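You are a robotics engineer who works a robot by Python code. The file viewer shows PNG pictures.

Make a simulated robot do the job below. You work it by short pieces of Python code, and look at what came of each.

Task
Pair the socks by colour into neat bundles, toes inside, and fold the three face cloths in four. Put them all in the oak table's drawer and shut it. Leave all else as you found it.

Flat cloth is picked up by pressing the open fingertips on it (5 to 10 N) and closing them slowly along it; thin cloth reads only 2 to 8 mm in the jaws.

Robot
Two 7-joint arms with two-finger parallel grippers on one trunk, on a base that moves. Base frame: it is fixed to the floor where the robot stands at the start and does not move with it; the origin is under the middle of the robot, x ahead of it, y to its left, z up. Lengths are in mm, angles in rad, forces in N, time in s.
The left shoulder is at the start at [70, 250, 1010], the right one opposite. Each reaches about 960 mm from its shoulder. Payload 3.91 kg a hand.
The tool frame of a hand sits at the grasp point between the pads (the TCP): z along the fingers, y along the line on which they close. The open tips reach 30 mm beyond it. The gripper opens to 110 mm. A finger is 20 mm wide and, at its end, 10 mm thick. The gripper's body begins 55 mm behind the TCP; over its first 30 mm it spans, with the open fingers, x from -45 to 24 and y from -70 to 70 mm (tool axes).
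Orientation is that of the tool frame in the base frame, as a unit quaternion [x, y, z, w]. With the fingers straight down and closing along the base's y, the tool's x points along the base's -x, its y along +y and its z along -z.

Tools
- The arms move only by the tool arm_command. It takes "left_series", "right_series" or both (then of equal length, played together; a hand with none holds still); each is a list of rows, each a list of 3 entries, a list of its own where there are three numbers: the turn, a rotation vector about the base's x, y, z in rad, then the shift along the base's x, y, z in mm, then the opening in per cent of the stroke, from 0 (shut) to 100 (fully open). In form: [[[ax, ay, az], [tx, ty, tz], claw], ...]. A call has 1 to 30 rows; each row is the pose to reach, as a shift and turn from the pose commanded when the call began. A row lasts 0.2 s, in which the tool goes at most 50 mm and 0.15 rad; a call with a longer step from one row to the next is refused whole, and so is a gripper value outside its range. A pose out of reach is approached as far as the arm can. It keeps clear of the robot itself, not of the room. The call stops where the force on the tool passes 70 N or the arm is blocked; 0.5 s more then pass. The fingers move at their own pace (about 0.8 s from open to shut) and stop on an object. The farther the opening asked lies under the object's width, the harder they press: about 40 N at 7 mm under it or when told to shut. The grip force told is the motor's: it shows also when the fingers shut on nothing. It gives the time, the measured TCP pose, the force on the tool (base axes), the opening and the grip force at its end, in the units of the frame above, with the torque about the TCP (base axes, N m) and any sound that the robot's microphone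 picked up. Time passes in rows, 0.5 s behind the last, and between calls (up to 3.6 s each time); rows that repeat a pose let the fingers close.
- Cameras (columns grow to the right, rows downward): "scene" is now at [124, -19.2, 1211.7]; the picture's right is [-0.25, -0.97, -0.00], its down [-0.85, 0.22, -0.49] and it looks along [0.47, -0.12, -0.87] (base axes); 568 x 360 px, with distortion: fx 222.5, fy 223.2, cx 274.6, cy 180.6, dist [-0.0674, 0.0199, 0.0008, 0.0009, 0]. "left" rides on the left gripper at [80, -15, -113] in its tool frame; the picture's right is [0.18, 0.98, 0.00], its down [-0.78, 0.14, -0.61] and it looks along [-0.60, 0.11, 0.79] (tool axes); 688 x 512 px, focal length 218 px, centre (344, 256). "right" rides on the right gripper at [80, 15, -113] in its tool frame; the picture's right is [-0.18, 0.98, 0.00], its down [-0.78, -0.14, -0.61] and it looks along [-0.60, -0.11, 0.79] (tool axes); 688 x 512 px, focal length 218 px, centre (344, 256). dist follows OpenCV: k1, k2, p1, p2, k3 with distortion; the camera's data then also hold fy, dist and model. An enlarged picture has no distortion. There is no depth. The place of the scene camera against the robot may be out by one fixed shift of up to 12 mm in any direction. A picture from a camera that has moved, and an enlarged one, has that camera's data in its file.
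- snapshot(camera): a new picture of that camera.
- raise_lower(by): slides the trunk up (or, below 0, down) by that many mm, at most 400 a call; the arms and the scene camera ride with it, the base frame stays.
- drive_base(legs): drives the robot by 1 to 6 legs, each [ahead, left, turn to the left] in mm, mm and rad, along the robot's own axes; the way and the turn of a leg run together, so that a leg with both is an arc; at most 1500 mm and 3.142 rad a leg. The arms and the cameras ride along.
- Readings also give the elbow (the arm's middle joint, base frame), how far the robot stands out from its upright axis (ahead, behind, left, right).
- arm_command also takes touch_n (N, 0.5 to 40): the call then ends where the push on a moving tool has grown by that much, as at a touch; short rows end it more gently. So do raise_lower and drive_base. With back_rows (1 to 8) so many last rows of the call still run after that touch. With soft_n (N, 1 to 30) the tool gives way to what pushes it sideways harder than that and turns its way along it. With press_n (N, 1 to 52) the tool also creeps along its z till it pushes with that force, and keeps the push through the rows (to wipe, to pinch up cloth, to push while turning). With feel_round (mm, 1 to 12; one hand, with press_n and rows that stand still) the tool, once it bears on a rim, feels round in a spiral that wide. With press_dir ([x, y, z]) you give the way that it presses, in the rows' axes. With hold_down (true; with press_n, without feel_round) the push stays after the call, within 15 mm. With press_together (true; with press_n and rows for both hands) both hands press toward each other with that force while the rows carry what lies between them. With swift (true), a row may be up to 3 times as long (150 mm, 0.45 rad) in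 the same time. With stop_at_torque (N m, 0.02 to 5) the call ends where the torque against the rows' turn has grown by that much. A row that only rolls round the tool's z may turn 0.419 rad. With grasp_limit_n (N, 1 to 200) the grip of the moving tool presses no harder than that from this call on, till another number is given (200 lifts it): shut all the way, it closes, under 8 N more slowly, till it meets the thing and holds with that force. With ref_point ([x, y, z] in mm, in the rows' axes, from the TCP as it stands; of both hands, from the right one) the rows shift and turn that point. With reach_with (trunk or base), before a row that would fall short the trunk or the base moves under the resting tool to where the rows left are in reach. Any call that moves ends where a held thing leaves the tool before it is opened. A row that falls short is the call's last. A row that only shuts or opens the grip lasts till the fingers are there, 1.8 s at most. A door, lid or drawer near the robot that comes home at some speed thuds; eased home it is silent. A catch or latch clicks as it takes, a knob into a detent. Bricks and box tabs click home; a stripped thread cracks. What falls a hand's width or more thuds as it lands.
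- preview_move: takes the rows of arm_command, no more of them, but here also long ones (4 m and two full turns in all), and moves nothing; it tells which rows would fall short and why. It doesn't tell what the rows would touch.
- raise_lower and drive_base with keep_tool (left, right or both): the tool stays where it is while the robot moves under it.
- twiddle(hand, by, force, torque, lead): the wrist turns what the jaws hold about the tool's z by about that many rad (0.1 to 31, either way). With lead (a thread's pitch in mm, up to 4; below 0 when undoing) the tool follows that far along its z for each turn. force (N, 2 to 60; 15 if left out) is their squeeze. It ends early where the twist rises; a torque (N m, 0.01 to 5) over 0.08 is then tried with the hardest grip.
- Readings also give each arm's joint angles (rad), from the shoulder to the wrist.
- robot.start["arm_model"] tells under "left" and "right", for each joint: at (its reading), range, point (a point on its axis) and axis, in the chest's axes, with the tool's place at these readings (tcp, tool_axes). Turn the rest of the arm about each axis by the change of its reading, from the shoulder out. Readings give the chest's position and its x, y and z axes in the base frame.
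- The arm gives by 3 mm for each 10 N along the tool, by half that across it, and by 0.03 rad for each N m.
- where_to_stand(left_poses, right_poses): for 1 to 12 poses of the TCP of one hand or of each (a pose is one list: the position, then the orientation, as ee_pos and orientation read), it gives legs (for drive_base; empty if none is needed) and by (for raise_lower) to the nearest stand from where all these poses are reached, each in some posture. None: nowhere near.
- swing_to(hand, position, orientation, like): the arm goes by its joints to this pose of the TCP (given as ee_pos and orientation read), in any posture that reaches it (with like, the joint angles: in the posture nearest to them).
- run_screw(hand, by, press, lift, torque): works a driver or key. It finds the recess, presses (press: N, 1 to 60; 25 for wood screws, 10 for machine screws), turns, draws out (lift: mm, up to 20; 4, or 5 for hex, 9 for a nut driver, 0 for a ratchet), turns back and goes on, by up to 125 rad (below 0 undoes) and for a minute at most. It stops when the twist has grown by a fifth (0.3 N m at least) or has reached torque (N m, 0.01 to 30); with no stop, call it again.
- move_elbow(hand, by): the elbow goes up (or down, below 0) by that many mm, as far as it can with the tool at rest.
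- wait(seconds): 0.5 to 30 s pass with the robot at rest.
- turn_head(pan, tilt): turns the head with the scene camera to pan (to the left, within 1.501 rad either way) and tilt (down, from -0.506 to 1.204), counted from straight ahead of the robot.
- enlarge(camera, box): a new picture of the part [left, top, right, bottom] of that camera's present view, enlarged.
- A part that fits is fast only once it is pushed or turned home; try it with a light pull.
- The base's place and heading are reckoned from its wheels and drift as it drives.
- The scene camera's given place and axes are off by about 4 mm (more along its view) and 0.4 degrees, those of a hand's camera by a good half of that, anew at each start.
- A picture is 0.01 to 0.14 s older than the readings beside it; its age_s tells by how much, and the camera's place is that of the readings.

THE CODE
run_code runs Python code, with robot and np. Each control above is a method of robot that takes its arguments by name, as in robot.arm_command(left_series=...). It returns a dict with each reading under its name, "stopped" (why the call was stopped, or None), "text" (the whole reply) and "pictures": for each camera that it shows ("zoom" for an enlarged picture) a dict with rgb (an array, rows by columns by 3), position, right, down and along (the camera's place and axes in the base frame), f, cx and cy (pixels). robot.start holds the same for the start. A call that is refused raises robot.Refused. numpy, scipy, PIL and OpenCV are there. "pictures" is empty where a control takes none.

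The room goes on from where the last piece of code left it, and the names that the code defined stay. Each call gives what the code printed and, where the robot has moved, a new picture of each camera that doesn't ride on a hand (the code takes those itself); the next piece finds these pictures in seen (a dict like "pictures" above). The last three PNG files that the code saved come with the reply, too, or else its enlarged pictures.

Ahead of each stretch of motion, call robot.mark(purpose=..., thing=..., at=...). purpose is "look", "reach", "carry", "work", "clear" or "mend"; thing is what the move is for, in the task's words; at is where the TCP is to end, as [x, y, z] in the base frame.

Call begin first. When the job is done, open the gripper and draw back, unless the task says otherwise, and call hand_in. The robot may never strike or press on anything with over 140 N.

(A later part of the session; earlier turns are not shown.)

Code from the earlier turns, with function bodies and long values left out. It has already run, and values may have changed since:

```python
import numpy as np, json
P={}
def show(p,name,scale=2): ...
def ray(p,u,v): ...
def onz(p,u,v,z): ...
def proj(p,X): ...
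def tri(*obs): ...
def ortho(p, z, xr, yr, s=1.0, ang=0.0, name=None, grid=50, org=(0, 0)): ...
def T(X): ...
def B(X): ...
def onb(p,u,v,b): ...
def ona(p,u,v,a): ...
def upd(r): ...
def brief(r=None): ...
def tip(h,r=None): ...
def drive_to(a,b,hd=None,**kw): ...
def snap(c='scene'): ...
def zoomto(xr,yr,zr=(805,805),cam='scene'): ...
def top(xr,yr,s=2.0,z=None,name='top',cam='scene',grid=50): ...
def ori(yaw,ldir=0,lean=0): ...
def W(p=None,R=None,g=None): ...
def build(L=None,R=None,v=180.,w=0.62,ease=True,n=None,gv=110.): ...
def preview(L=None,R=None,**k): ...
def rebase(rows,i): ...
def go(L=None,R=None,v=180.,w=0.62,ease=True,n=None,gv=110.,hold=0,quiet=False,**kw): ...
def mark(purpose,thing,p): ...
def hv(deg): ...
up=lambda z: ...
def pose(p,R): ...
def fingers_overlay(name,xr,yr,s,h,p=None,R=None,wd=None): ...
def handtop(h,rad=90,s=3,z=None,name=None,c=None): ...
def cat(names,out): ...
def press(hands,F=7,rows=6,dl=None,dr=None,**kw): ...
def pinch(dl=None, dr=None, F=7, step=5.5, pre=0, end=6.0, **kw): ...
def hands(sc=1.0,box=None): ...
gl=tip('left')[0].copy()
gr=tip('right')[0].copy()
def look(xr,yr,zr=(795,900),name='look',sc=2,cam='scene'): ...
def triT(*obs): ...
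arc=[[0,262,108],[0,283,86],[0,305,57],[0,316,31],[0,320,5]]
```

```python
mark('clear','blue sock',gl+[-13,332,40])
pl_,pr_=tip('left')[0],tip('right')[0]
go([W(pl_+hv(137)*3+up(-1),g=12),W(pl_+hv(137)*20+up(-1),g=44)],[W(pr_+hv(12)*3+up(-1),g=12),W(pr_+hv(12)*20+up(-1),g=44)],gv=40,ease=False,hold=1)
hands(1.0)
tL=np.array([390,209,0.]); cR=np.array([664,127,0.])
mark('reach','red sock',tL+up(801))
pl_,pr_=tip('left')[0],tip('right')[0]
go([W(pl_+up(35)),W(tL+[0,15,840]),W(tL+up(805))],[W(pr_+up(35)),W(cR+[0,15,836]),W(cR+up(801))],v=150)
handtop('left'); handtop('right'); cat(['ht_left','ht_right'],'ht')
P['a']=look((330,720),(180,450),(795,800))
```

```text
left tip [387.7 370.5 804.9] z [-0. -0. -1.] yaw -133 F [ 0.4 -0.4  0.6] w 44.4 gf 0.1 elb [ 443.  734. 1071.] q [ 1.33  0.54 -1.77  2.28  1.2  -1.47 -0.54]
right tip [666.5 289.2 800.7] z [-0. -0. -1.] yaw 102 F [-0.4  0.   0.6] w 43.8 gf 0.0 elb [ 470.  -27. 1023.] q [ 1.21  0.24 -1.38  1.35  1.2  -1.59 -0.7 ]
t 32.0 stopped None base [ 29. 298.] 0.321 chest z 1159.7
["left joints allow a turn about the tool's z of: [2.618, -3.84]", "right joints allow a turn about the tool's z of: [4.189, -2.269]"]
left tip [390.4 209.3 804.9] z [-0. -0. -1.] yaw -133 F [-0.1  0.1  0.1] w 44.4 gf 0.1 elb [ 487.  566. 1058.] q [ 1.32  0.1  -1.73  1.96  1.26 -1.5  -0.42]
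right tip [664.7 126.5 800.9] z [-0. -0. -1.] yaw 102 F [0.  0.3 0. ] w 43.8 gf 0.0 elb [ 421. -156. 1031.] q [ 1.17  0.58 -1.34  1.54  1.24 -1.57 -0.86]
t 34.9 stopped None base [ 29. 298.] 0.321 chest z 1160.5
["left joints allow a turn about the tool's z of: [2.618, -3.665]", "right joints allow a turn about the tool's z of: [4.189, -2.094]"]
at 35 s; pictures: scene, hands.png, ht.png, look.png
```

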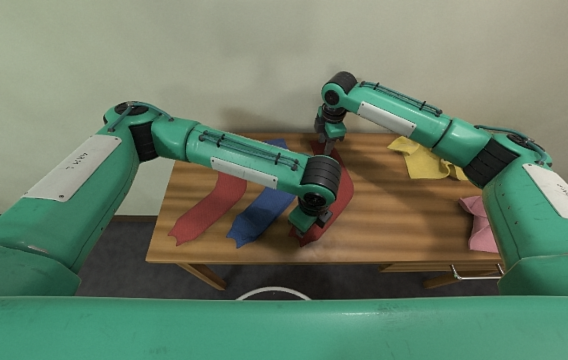

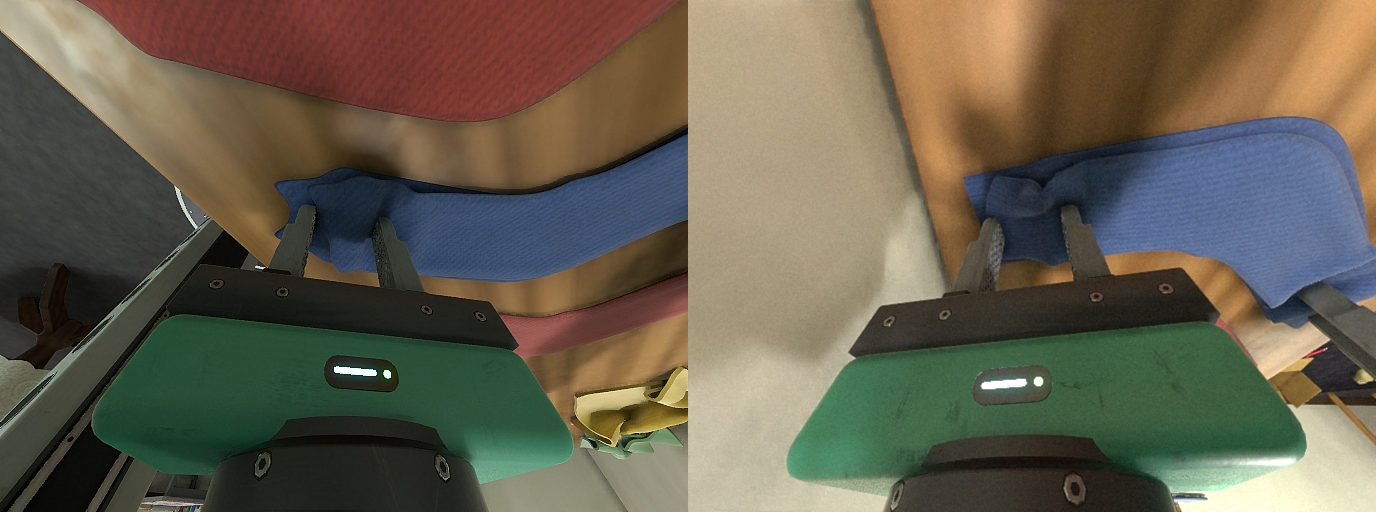

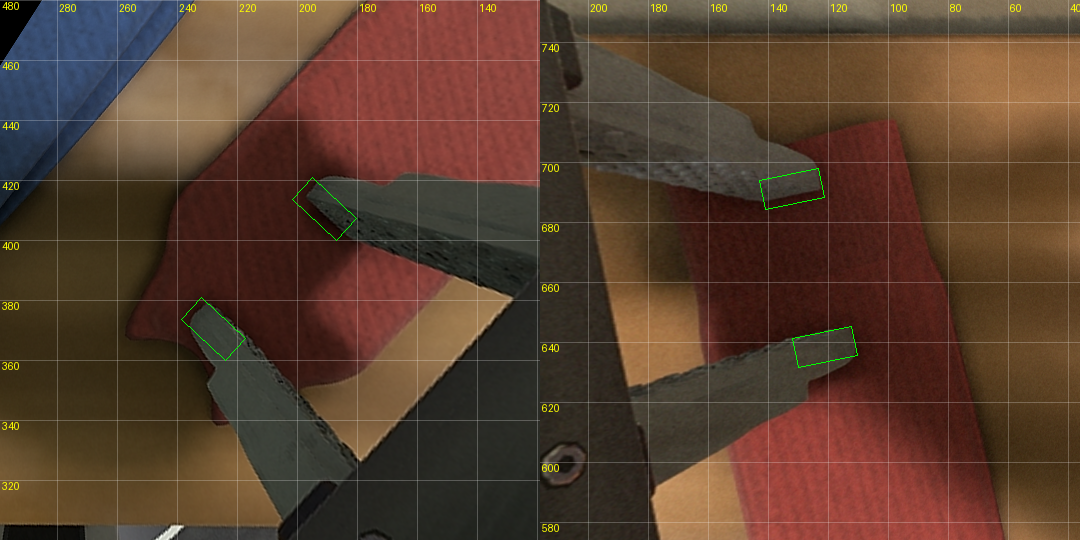

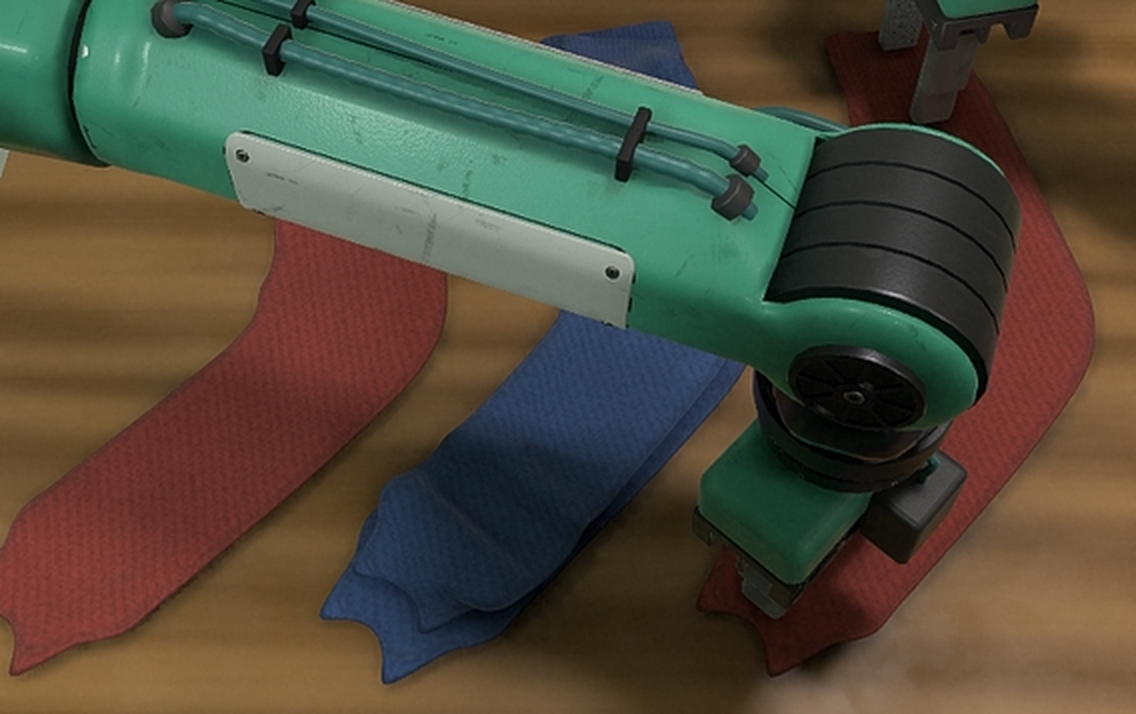

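```python
press(('left','right'),7,4,dl=[0,0,-2],dr=[0,0,-2])
pinch(hv(-43),hv(192))
hands(1.0,[224,110,464,320])
```

```text
left tip [390.1 209.5 800.9] z [ 0. -0. -1.] yaw -133 F [1.  0.4 7.7] w 44.4 gf 0.0 elb [ 486.  566. 1055.] q [ 1.31  0.1  -1.74  1.96  1.25 -1.5  -0.43]
right tip [664.5 126.8 796.2] z [-0. -0. -1.] yaw 102 F [-1.  -1.2  8.9] w 43.9 gf 0.2 elb [ 422. -154. 1029.] q [ 1.17  0.57 -1.34  1.52  1.23 -1.56 -0.86]
t 35.9 stopped None base [ 29. 298.] 0.321 chest z 1160.7
["left joints allow a turn about the tool's z of: [2.618, -3.665]", "right joints allow a turn about the tool's z of: [4.189, -2.094]"]
left tip [403.1 196.5 800.8] z [-0. -0. -1.] yaw -133 F [-2.1  1.   7.5] w 3.9 gf 8.2 elb [ 487.  556. 1056.] q [ 1.31  0.07 -1.72  1.9   1.27 -1.49 -0.46]
right tip [647.6 123.4 796.4] z [ 0.  0. -1.] yaw 102 F [0.9 0.9 7.6] w 3.7 gf 9.6 elb [ 413. -166. 1027.] q [ 1.15  0.61 -1.34  1.6   1.22 -1.56 -0.83]
t 38.0 stopped None base [ 29. 298.] 0.321 chest z 1160.5
["left joints allow a turn about the tool's z of: [2.443, -3.665]", "right joints allow a turn about the tool's z of: [4.189, -2.094]"]
at 38 s; pictures: scene, hands.png
```

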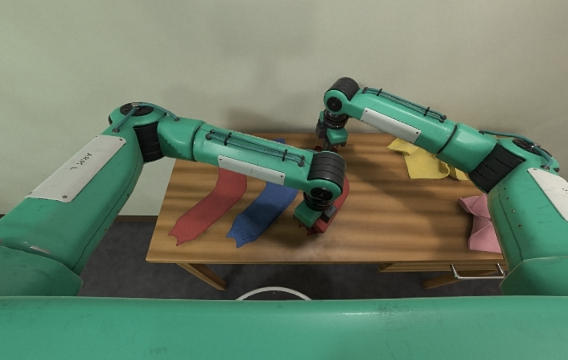

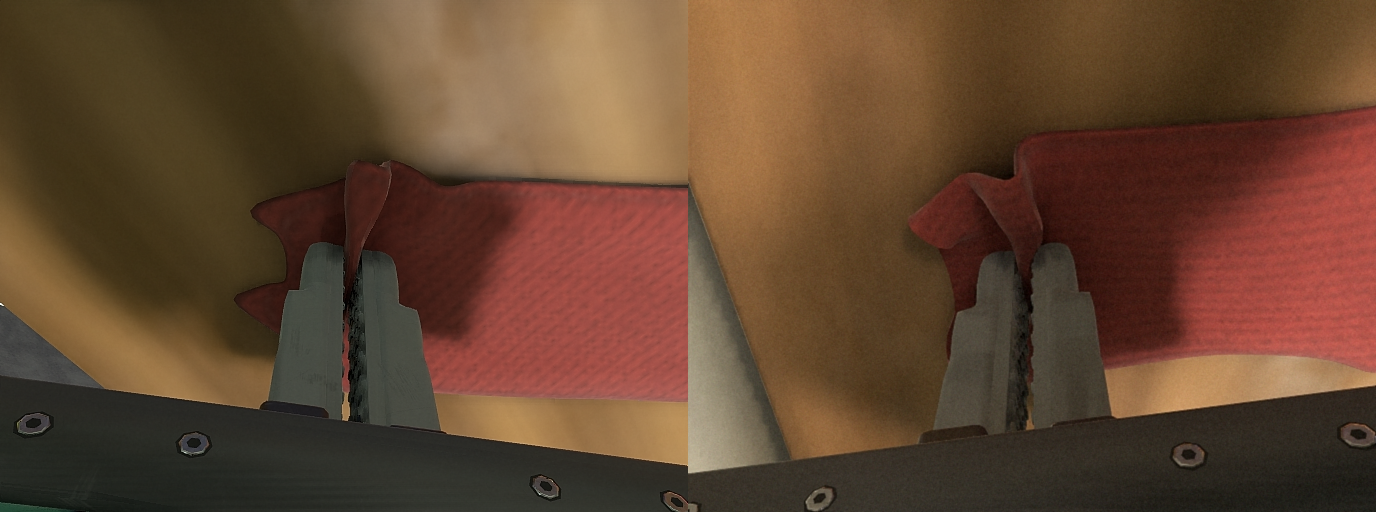

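```python
gl=tip('left')[0].copy(); gr=tip('right')[0].copy()
mark('carry','red sock',gl+[0,317,4])
arc=[[0,15,70],[0,90,125],[0,205,125],[0,255,108],[0,277,86],[0,300,57],[0,312,31],[0,316,4]]
go([W(gl+d) for d in arc],[W(gr+d) for d in arc],v=115)
hands(1.0)
```

```text
left tip [404.  513.6 804.3] z [-0. -0. -1.] yaw -133 F [0.3 0.7 5.8] w 3.7 gf 8.9 elb [ 323.  871. 1085.] q [ 1.25  0.99 -1.69  2.36  1.18 -1.43 -0.92]
right tip [646.3 440.9 799.3] z [-0. -0. -1.] yaw 102 F [ 0.3 -1.1  6.7] w 3.7 gf 9.6 elb [ 474.  110. 1031.] q [ 1.23 -0.11 -1.42  1.06  1.18 -1.57 -0.64]
t 42.9 stopped None base [ 29. 298.] 0.321 chest z 1159.9
["left joints allow a turn about the tool's z of: [2.094, -4.014]", "right joints allow a turn about the tool's z of: [3.84, -2.269]"]
at 43 s; pictures: scene, hands.png
```

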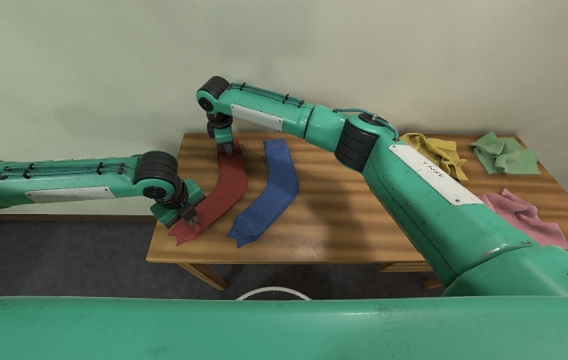

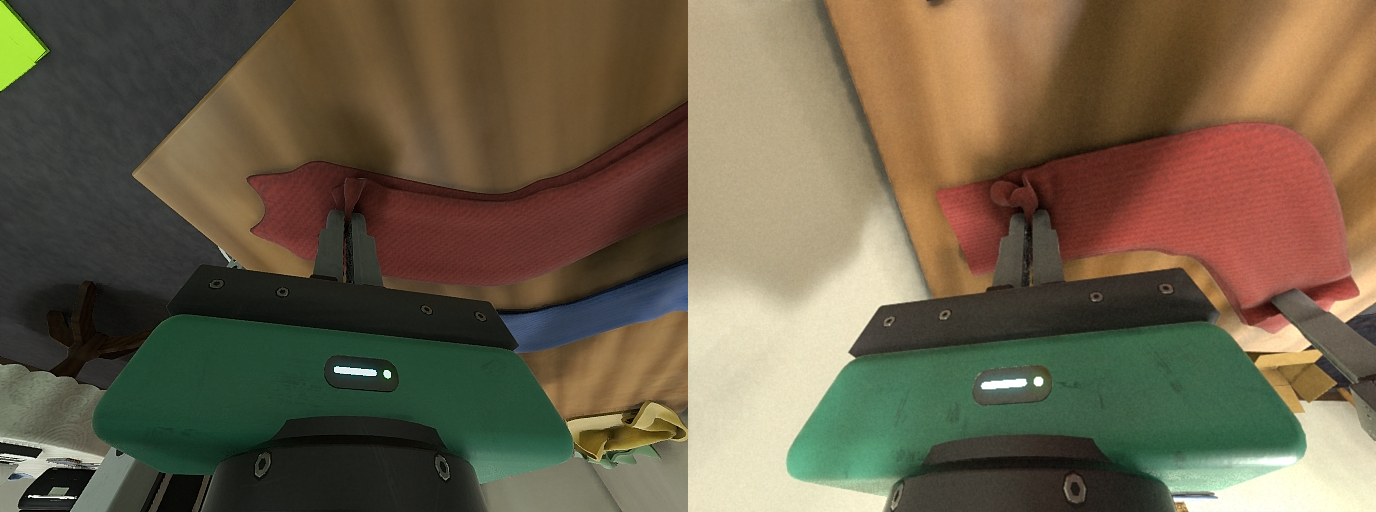

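```python
hands(1.0,[224,110,464,320]); import shutil; shutil.copy('hands.png','before.png')
mark('clear','red sock',tip('left')[0]+hv(137)*20)
pl_,pr_=tip('left')[0],tip('right')[0]
go([W(pl_+hv(137)*3+up(0.7),g=12),W(pl_+hv(137)*20+up(0.7),g=44)],[W(pr_+hv(12)*3+up(0.7),g=12),W(pr_+hv(12)*20+up(0.7),g=44)],gv=40,ease=False,hold=1)
hands(1.0,[224,110,464,320])
```

```text
left tip [390.1 527.1 803.6] z [ 0.   -0.01 -1.  ] yaw -133 F [ 1.2 -0.8  2.6] w 43.9 gf 1.2 elb [ 305.  883. 1087.] q [ 1.24  1.04 -1.7   2.4   1.15 -1.42 -0.92]
right tip [664.8 445.6 799.3] z [-0. -0. -1.] yaw 102 F [-2.3  0.   4.6] w 43.7 gf 0.0 elb [ 474.  126. 1036.] q [ 1.24 -0.15 -1.4   0.96  1.18 -1.55 -0.7 ]
t 44.5 stopped None base [ 29. 298.] 0.321 chest z 1159.6
["left joints allow a turn about the tool's z of: [2.094, -4.014]", "right joints allow a turn about the tool's z of: [3.84, -2.269]"]
at 45 s; pictures: scene, before.png, hands.png
```

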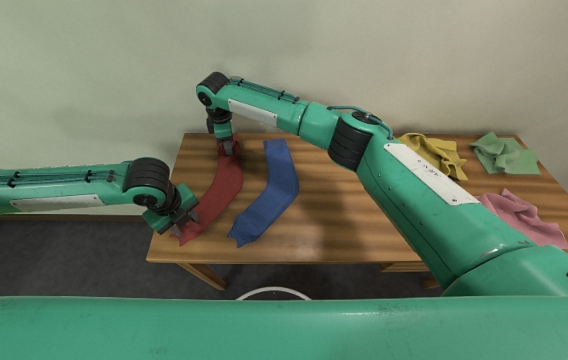

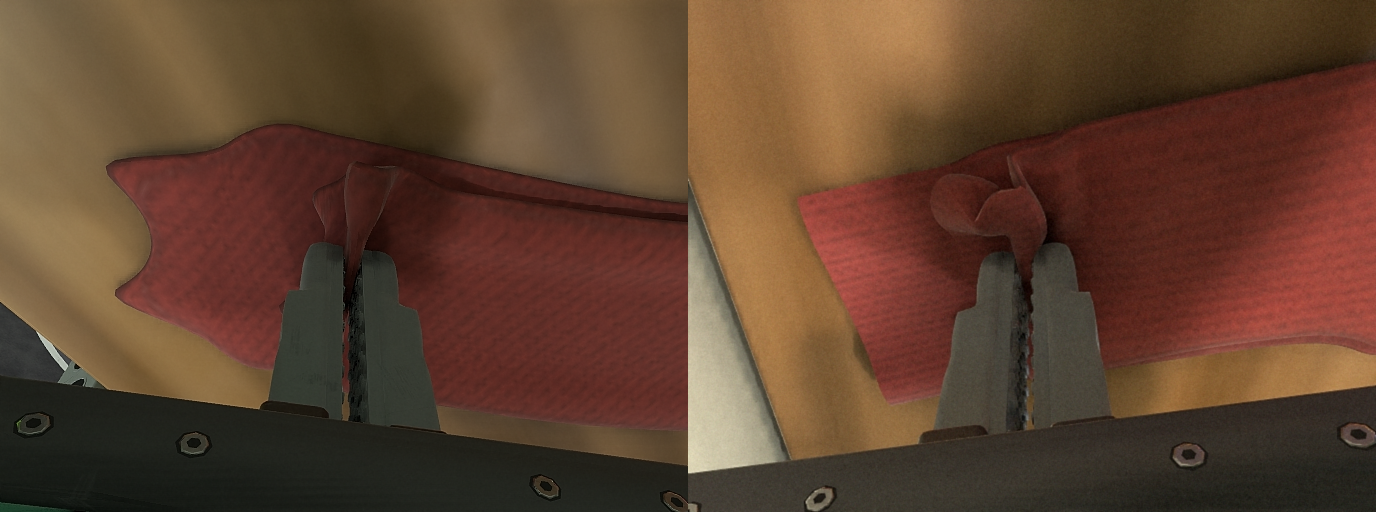

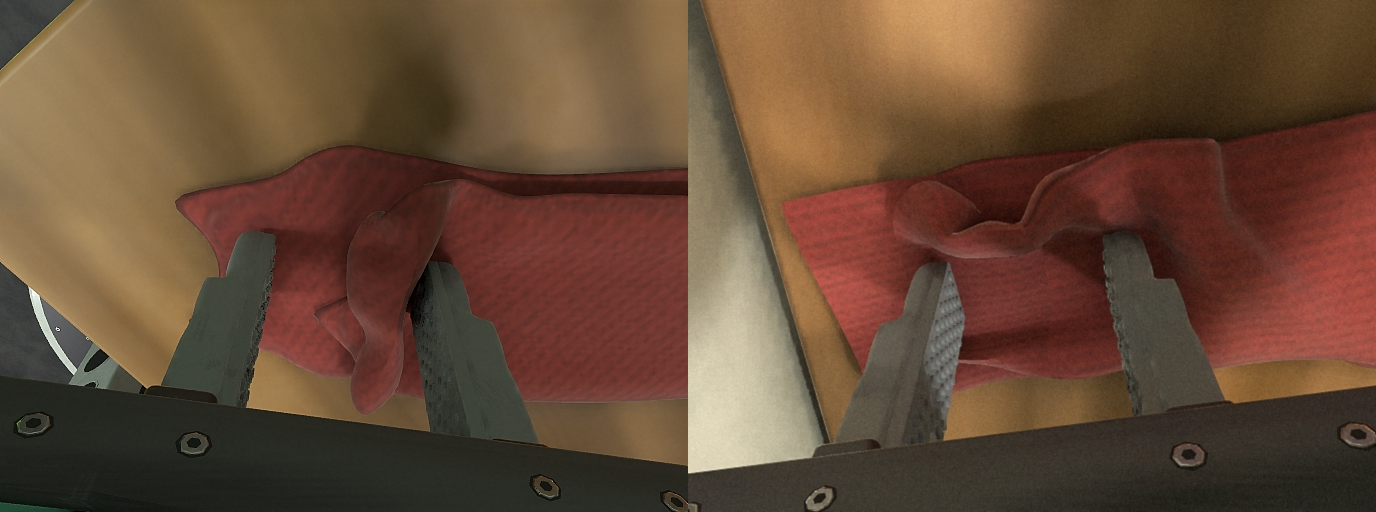

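```python
pl_,pr_=tip('left')[0],tip('right')[0]
mark('clear','red sock',[430,110,900])
Rt=ori(-133,137,5)
go([W(pl_+up(2),Rt),W(),W()],[W(pr_+up(40)),W([600,370,895],ori(90)),W([430,110,900],ori(47))],v=230)
P['a']=look((330,720),(200,600),(795,800))
P['t']=top((310,750),(200,620),2.0,z=809,name='t2')
P['left']=robot.enlarge(camera='left',box=[224,110,464,320])['pictures']['zoom']; show(P['left'],'left',1)
```

```text
left tip [389.6 525.9 804.8] z [ 0.06 -0.05 -1.  ] yaw -133 F [-0.   0.2  0.4] w 43.7 gf 0.1 elb [ 288.  893. 1089.] q [ 1.22  1.09 -1.69  2.44  1.08 -1.36 -0.92]
right tip [430.9 107.2 898.1] z [ 0. -0. -1.] yaw 47 F [-0.1  0.3 -0.1] w 43.9 gf 0.1 elb [ 352. -252. 1071.] q [ 1.22  0.89 -1.31  2.35  1.39 -1.71  0.6 ]
t 49.4 stopped None base [ 29. 298.] 0.321 chest z 1159.2
["left joints allow a turn about the tool's z of: [2.094, -4.014]", "right joints allow a turn about the tool's z of: [2.443, -3.491]"]
at 49 s; pictures: scene, look.png, t2.png, left.png
```

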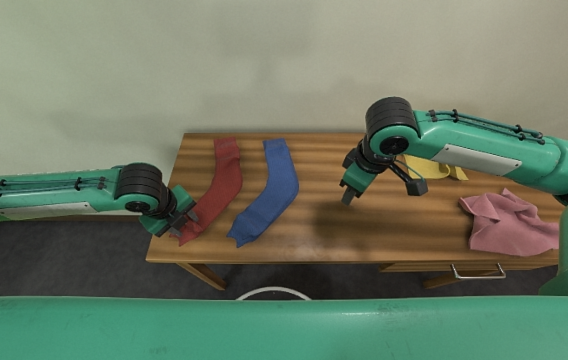

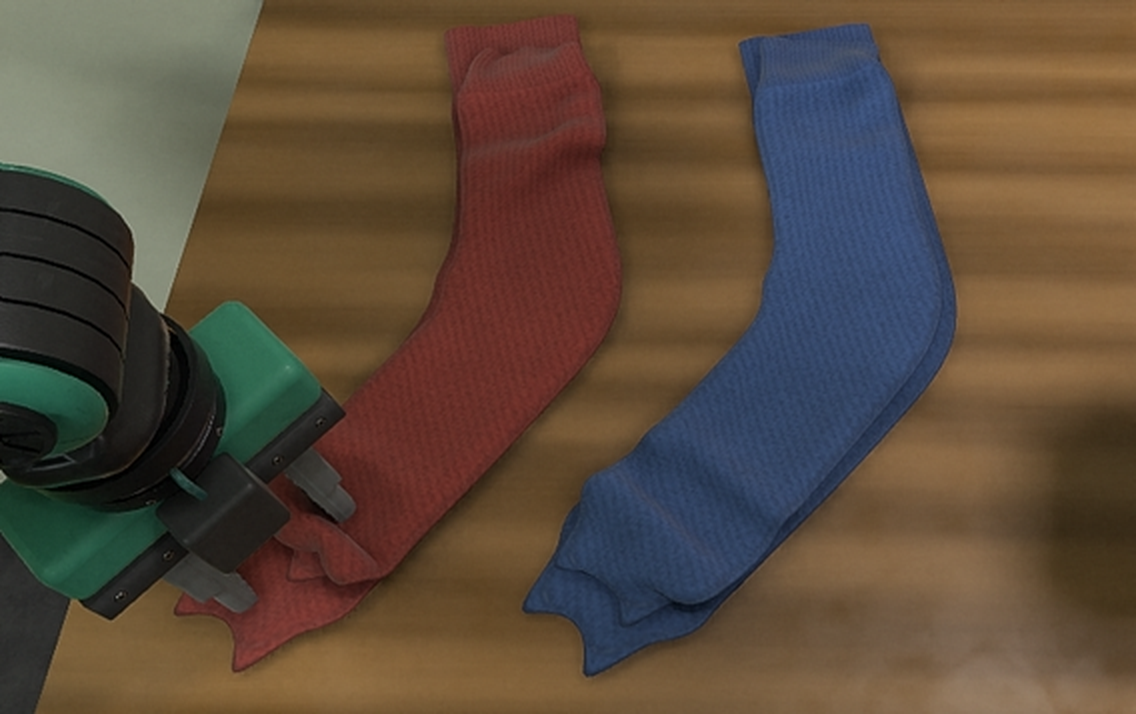

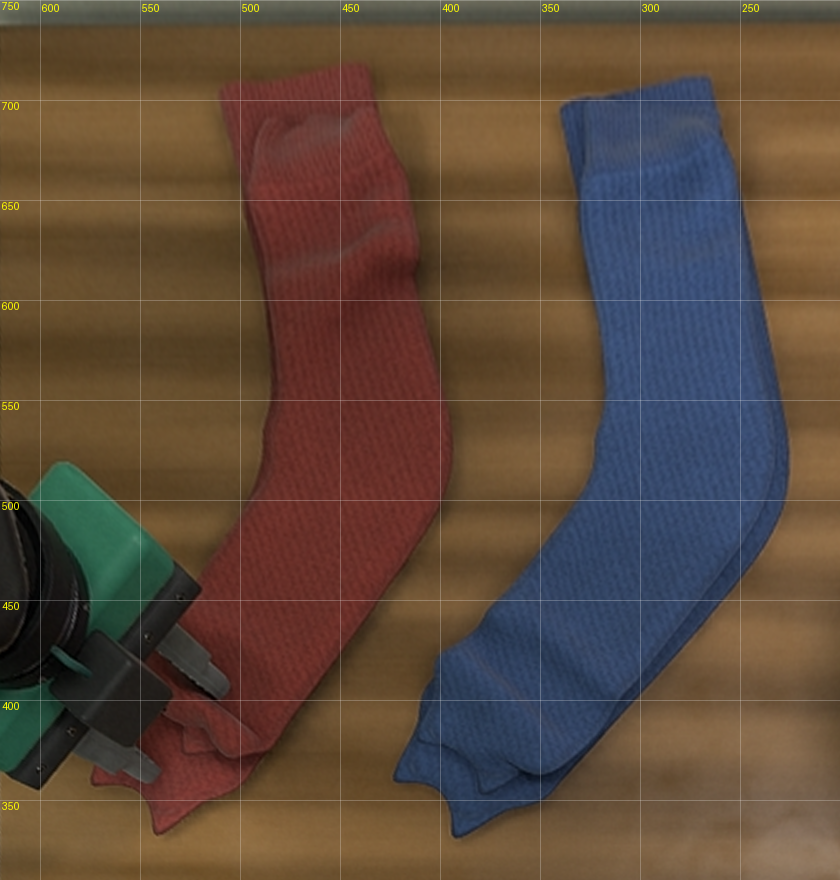

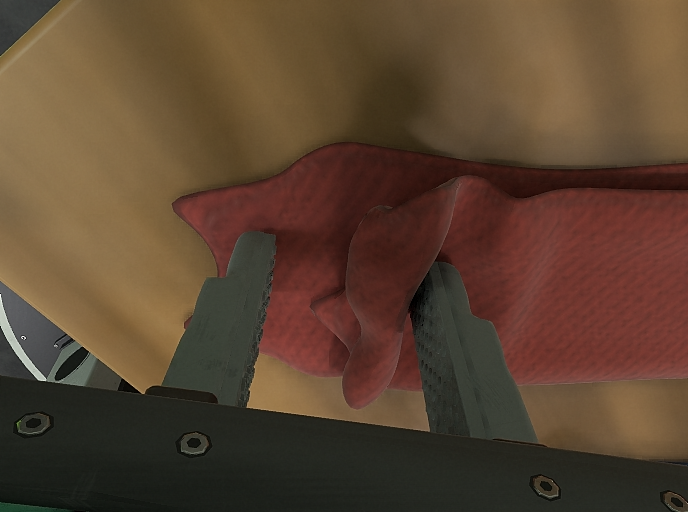

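```python
mark('work','red socks',tip('left')[0]+hv(-43)*18)
press(('left',),7,3,dl=[0,0,-1.5])
pinch(hv(-43),None,end=9)
def hand(c,box=[204,90,484,330],name=None):
    P[c]=robot.enlarge(camera=c,box=box)['pictures']['zoom'] if box else snap(c); show(P[c],name or c,1)
hand('left')
P['a']=look((330,520),(420,600),(795,820),sc=1.5)
```

```text
left tip [389.7 526.  803.8] z [ 0.06 -0.05 -1.  ] yaw -133 F [ 0.2 -0.1  7.9] w 43.6 gf 0.0 elb [ 290.  892. 1088.] q [ 1.22  1.09 -1.69  2.43  1.08 -1.36 -0.92]
right tip [430.8 107.1 897.8] z [ 0. -0. -1.] yaw 47 F [0.2 0.3 0.2] w 43.9 gf 0.1 elb [ 352. -252. 1071.] q [ 1.21  0.89 -1.31  2.35  1.39 -1.71  0.6 ]
t 50.3 stopped None base [ 29. 298.] 0.321 chest z 1159.3
["left joints allow a turn about the tool's z of: [2.094, -4.014]"]
left tip [402.5 513.5 803. ] z [ 0.05 -0.05 -1.  ] yaw -133 F [-1.5  1.1  6.2] w 6.8 gf 15.5 elb [ 307.  881. 1083.] q [ 1.23  1.04 -1.68  2.4   1.1  -1.37 -0.92]
right tip [430.8 107.2 898. ] z [ 0. -0. -1.] yaw 47 F [0.3 0.2 0.1] w 43.9 gf 0.0 elb [ 352. -252. 1071.] q [ 1.21  0.89 -1.31  2.35  1.39 -1.71  0.6 ]
t 52.1 stopped None base [ 29. 298.] 0.321 chest z 1159.2
["left joints allow a turn about the tool's z of: [2.094, -4.014]"]
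at 52 s; pictures: scene, left.png, look.png
```

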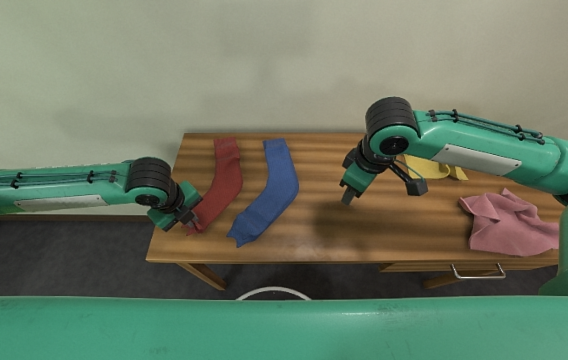

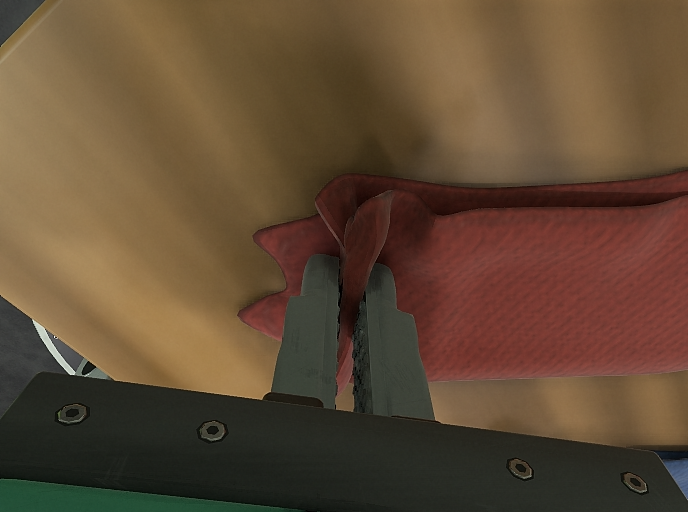

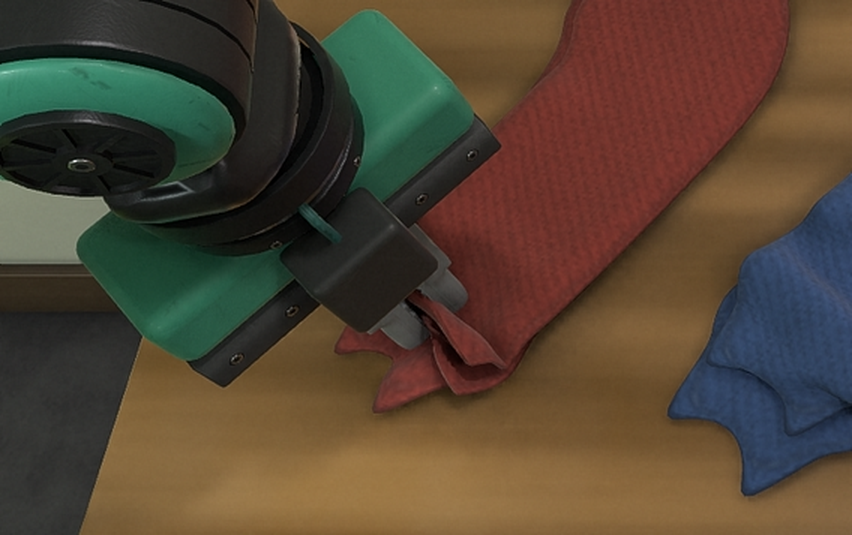

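```python
p0=tip('left')[0].copy(); u=hv(-36)
mark('work','red socks',p0+u*88+up(12))
go([W(p0+u*12+up(26),ori(-131,-40,3)),W(p0+u*46+up(44),ori(-128,-38,15)),W(p0+u*76+up(30),ori(-126,-36,29)),W(p0+u*88+up(13),ori(-126,-36,35))],v=90,w=0.45)
hand('left',name='before')
P['a']=look((330,600),(380,600),(795,820),sc=1.5)
```

```text
left tip [473.1 462.  813.6] z [-0.46  0.34 -0.82] yaw -126 F [-0.1  0.4  1. ] w 6.6 gf 15.0 elb [ 455.  724. 1105.] q [ 1.43  0.51 -1.82  1.76  1.75 -1.77 -0.92]
right tip [430.7 106.8 897.9] z [ 0. -0. -1.] yaw 47 F [-0.   0.2  0.2] w 43.9 gf 0.1 elb [ 352. -252. 1071.] q [ 1.21  0.89 -1.31  2.36  1.39 -1.71  0.6 ]
t 54.6 stopped None base [ 29. 298.] 0.321 chest z 1159.0
["left joints allow a turn about the tool's z of: [2.094, -4.189]"]
at 55 s; pictures: scene, before.png, look.png
```

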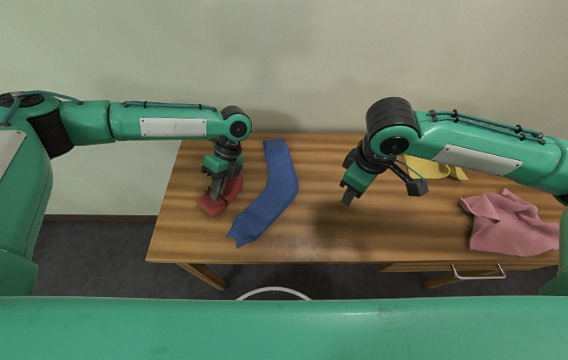

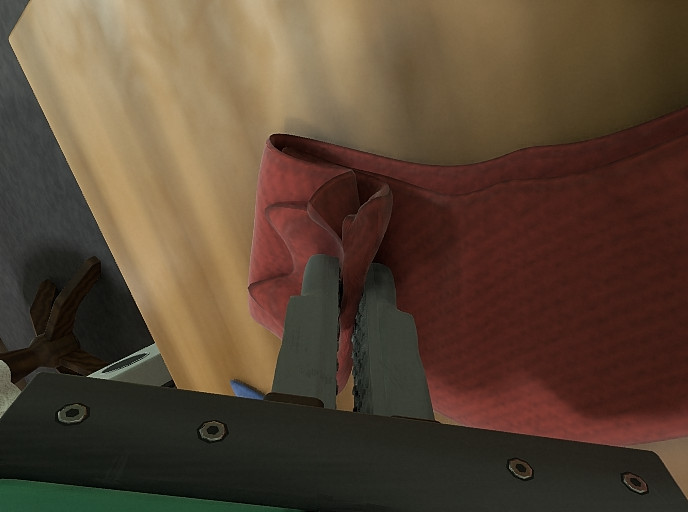

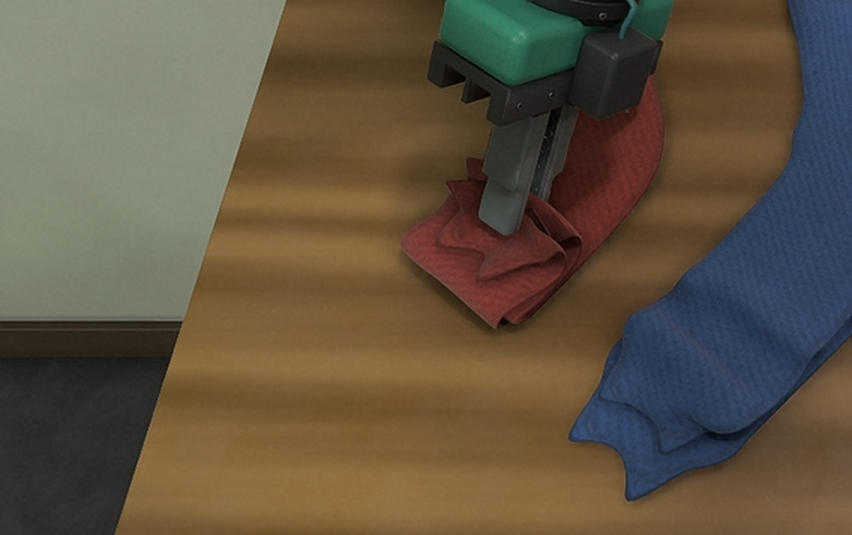

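```python
p0=tip('left')[0].copy(); u=hv(-36); nrm=-u*np.cos(np.radians(35))+up(np.sin(np.radians(35)))
e=np.array([445,482,0.])
mark('reach','red socks',e+up(803))
go([W(p0+nrm*8+up(1),g=22)],gv=40,ease=False,quiet=True)
go([W(p0+u*22+up(24),ori(-126,-36,28),26),W(p0+u*8+up(52),ori(-126,-36,6),40),W(e+up(836),ori(-126,144,14),44)],v=120,w=0.6)
hand('left',name='left')
P['a']=look((330,600),(380,600),(795,820),sc=1.5)
handtop('left',z=803);
```

```text
left tip [444.7 482.1 835.8] z [ 0.19 -0.15 -0.97] yaw -126 F [-0.1  0.3  0.3] w 43.2 gf 0.1 elb [ 328.  872. 1113.] q [ 1.38  1.   -1.75  2.39  1.06 -1.25 -0.73]
right tip [431.  107.2 898. ] z [ 0. -0. -1.] yaw 47 F [-0.2  0.4 -0.2] w 43.9 gf 0.0 elb [ 352. -252. 1072.] q [ 1.21  0.89 -1.31  2.35  1.38 -1.71  0.6 ]
t 58.5 stopped None base [ 29. 298.] 0.321 chest z 1160.6
["left joints allow a turn about the tool's z of: [2.618, -3.84]"]
at 58 s; pictures: scene, left.png, look.png, ht_left.png
```

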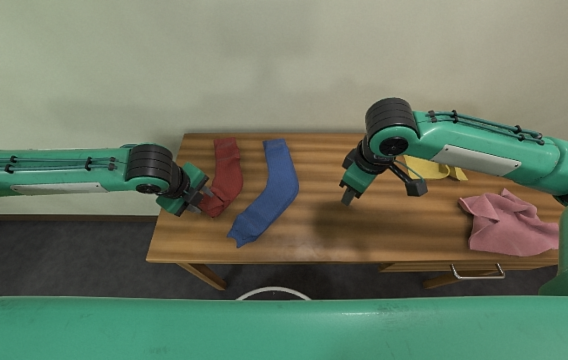

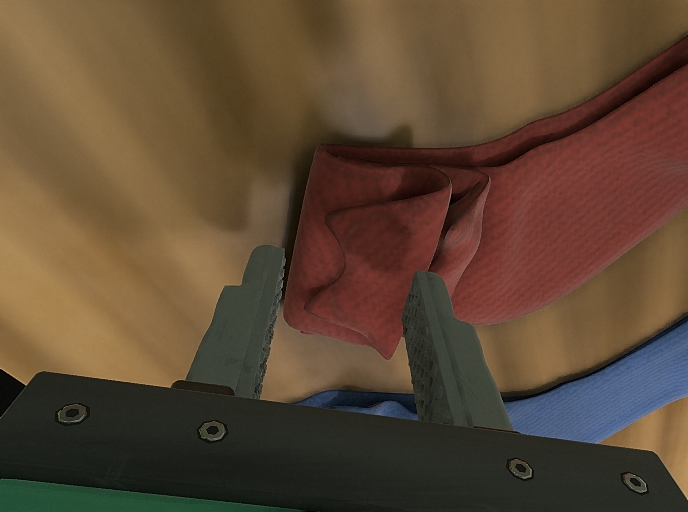

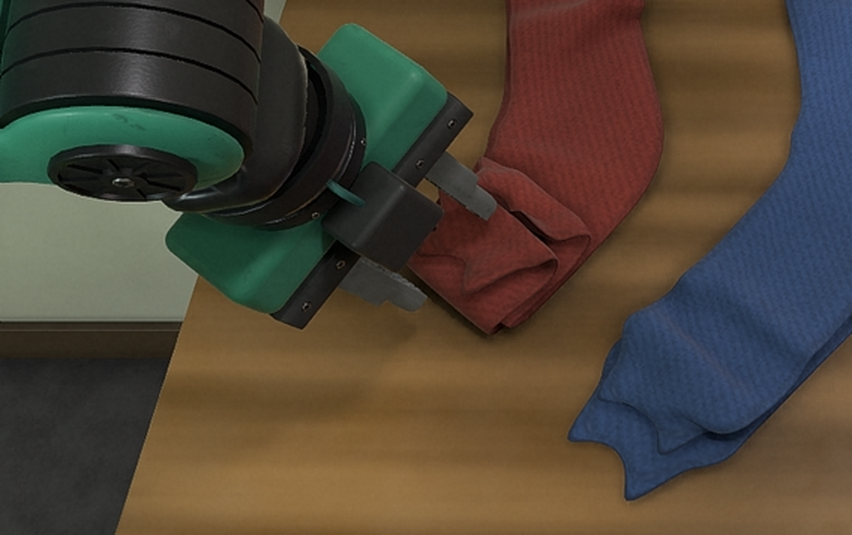

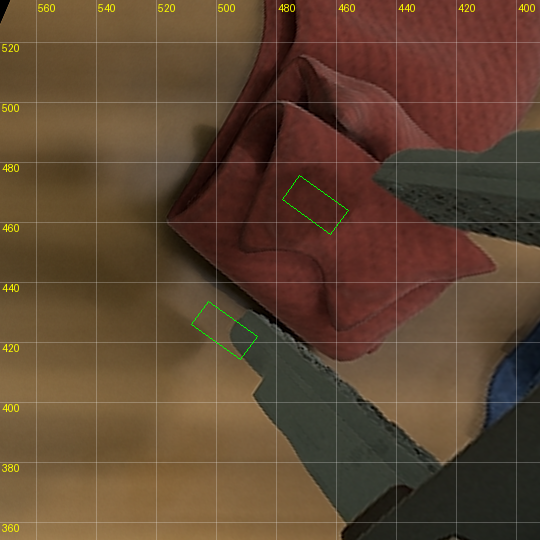

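```python
e=np.array([449.5,478,0.])
go([W(e+up(809),ori(-130,140,14))],v=60,quiet=True)
press(('left',),7,3)
hand('left',name='before')
ud=hv(-40)*np.cos(np.radians(14))
pinch(ud,None,end=12)
hand('left')
P['a']=look((380,560),(400,560),(795,820),sc=1.5)
```

```text
left tip [450.5 477.5 806.9] z [ 0.19 -0.15 -0.97] yaw -130 F [-0.3  0.5  8.2] w 43.0 gf 0.1 elb [ 333.  866. 1100.] q [ 1.33  0.97 -1.78  2.34  1.   -1.2  -0.8 ]
right tip [430.7 107.1 898.1] z [ 0. -0. -1.] yaw 47 F [-0.1  0.3 -0.1] w 43.9 gf 0.1 elb [ 352. -252. 1072.] q [ 1.21  0.89 -1.31  2.35  1.38 -1.71  0.6 ]
t 60.4 stopped None base [ 29. 298.] 0.321 chest z 1160.8
["left joints allow a turn about the tool's z of: [2.618, -4.014]"]
left tip [462.7 467.4 806.2] z [ 0.19 -0.16 -0.97] yaw -130 F [-0.4  1.4  6.7] w 7.9 gf 21.1 elb [ 345.  857. 1097.] q [ 1.33  0.94 -1.77  2.3   1.02 -1.2  -0.8 ]
right tip [430.9 107.1 898. ] z [ 0. -0. -1.] yaw 47 F [0.  0.3 0.1] w 43.9 gf 0.1 elb [ 352. -252. 1072.] q [ 1.21  0.89 -1.31  2.35  1.38 -1.71  0.6 ]
t 67.0 stopped None base [ 29. 298.] 0.321 chest z 1160.6
["left joints allow a turn about the tool's z of: [2.618, -4.014]"]
at 67 s; pictures: scene, before.png, left.png, look.png
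```

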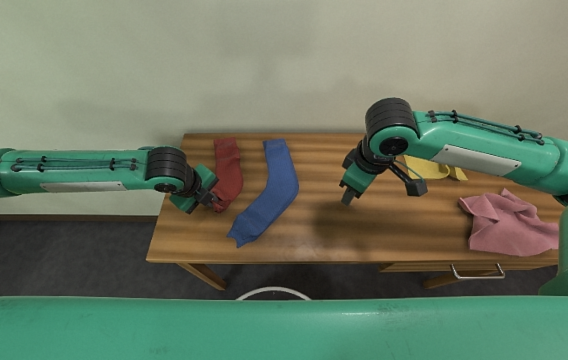

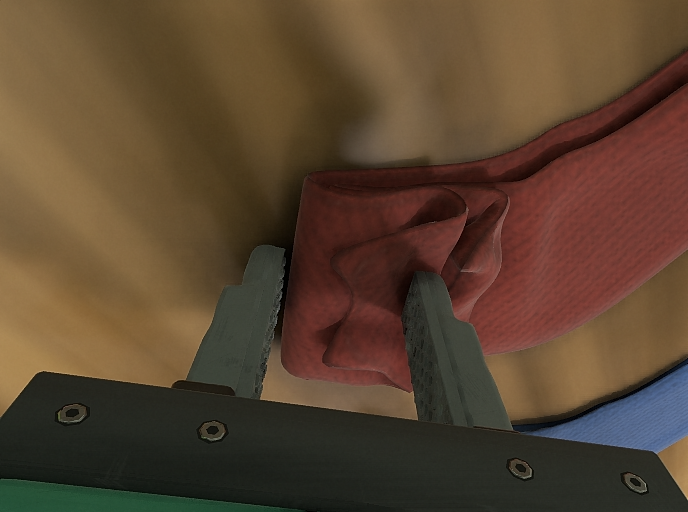

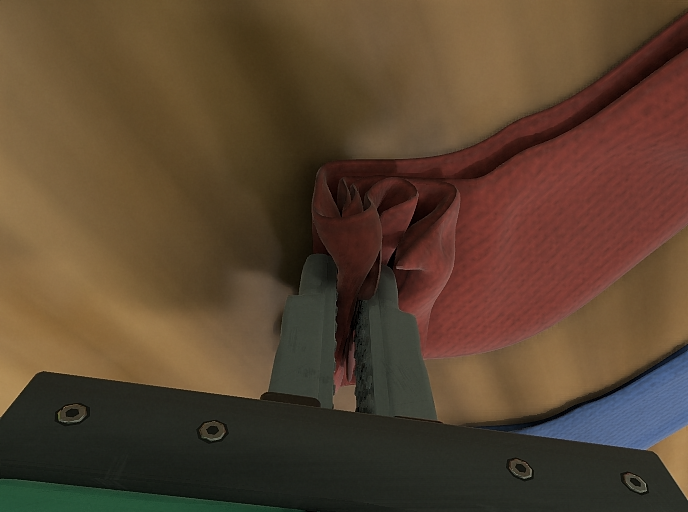

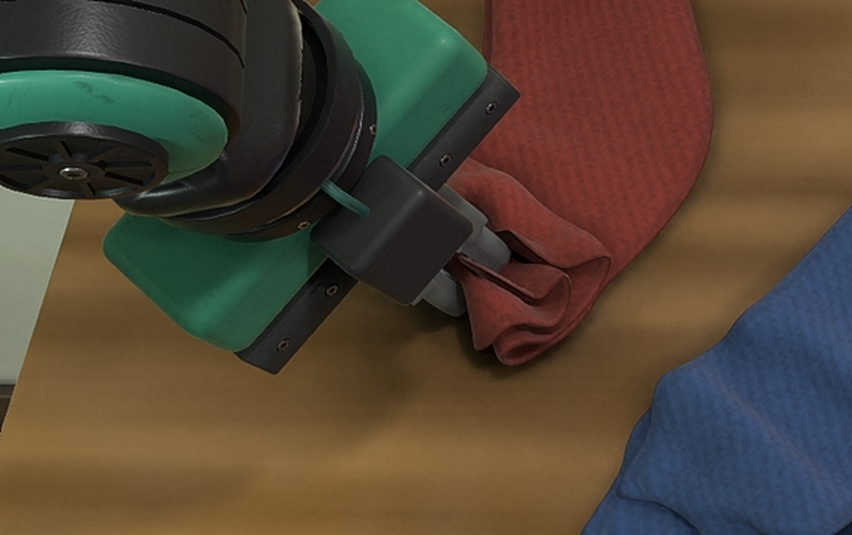

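```python
mark('work','red socks',[570,444,819])
go([W([480,458,842],ori(-120,140,6)),W([513,445,859],ori(-103,-10,6)),W([549,441,846],ori(-86,5,18)),W([569,444,821],ori(-80,10,25))],v=80,w=0.5)
hand('left')
P['a']=look((450,720),(360,540),(795,840),sc=1.5)
```

```text
left tip [569.4 443.2 818.1] z [-0.42 -0.07 -0.91] yaw -80 F [-0.7  0.1  0.4] w 7.7 gf 20.6 elb [ 438.  750. 1087.] q [ 1.36  0.58 -1.63  1.54  1.79 -1.59 -0.45]
right tip [431.  106.8 897.9] z [ 0. -0. -1.] yaw 47 F [0.1 0.6 0.3] w 43.9 gf 0.1 elb [ 352. -252. 1071.] q [ 1.22  0.89 -1.31  2.36  1.39 -1.71  0.6 ]
t 70.3 stopped None base [ 29. 298.] 0.321 chest z 1158.6
["left joints allow a turn about the tool's z of: [2.443, -3.491]"]
at 70 s; pictures: scene, left.png, look.png
```

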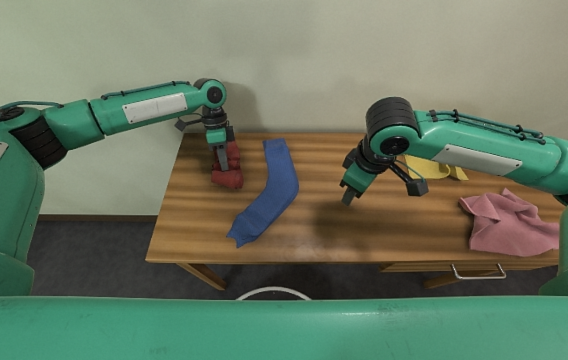

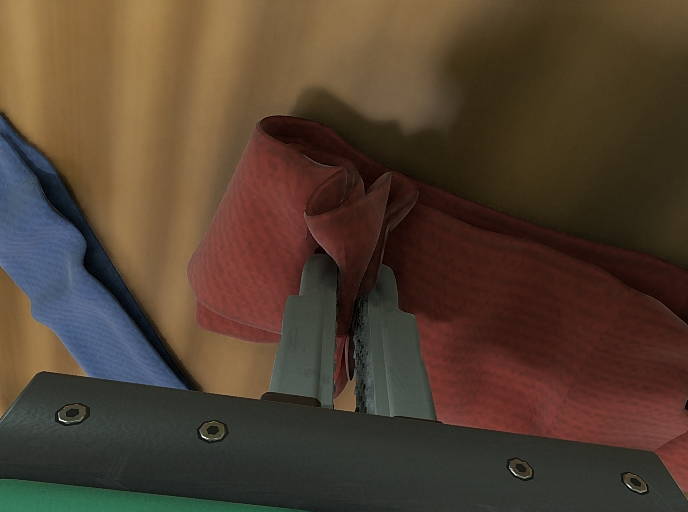

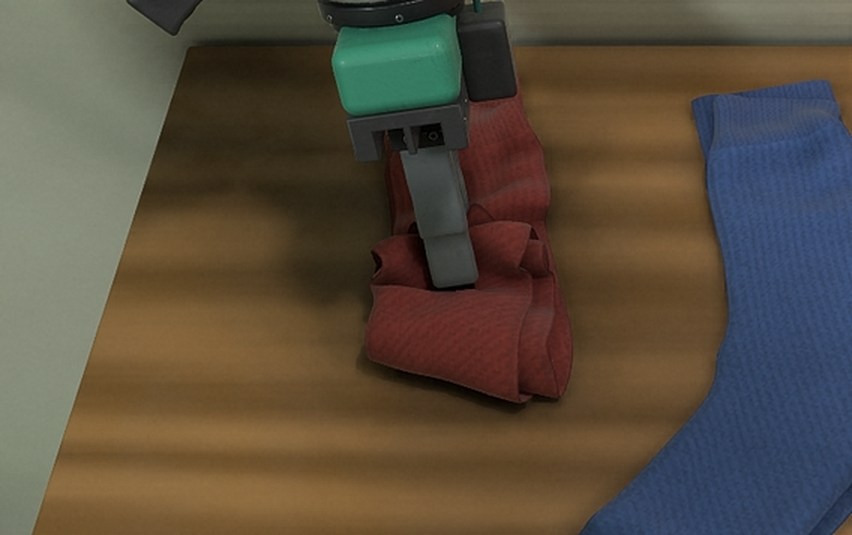

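```python
p0=tip('left')[0].copy(); u=hv(10); nrm=-u*np.cos(np.radians(25))+up(np.sin(np.radians(25)))
go([W(p0+nrm*5+up(2),g=26)],gv=40,ease=False,quiet=True)
e=np.array([520,436,0.])
mark('reach','red socks',e+up(808))
go([W(p0+u*22+up(24),ori(-80,10,20),30),W(p0+u*5+up(52),ori(-88,0,3),42),W(e+up(848),ori(-98,172,14),50)],v=120,w=0.6)
hand('left',name='left')
P['a']=look((450,720),(360,540),(795,840),sc=1.5)
handtop('left',z=806);
```

```text
left tip [519.4 436.3 848.2] z [ 0.24 -0.04 -0.97] yaw -98 F [ 0.1  0.1 -0.2] w 50.3 gf 0.0 elb [ 402.  806. 1117.] q [ 1.44  0.76 -1.72  2.19  1.11 -1.37 -0.22]
right tip [431.  107.  897.9] z [ 0. -0. -1.] yaw 47 F [0.1 0.3 0.1] w 43.9 gf 0.1 elb [ 352. -252. 1072.] q [ 1.21  0.89 -1.31  2.35  1.39 -1.71  0.6 ]
t 73.7 stopped None base [ 29. 298.] 0.321 chest z 1160.0
["left joints allow a turn about the tool's z of: [2.967, -3.665]"]
at 74 s; pictures: scene, left.png, look.png, ht_left.png
```

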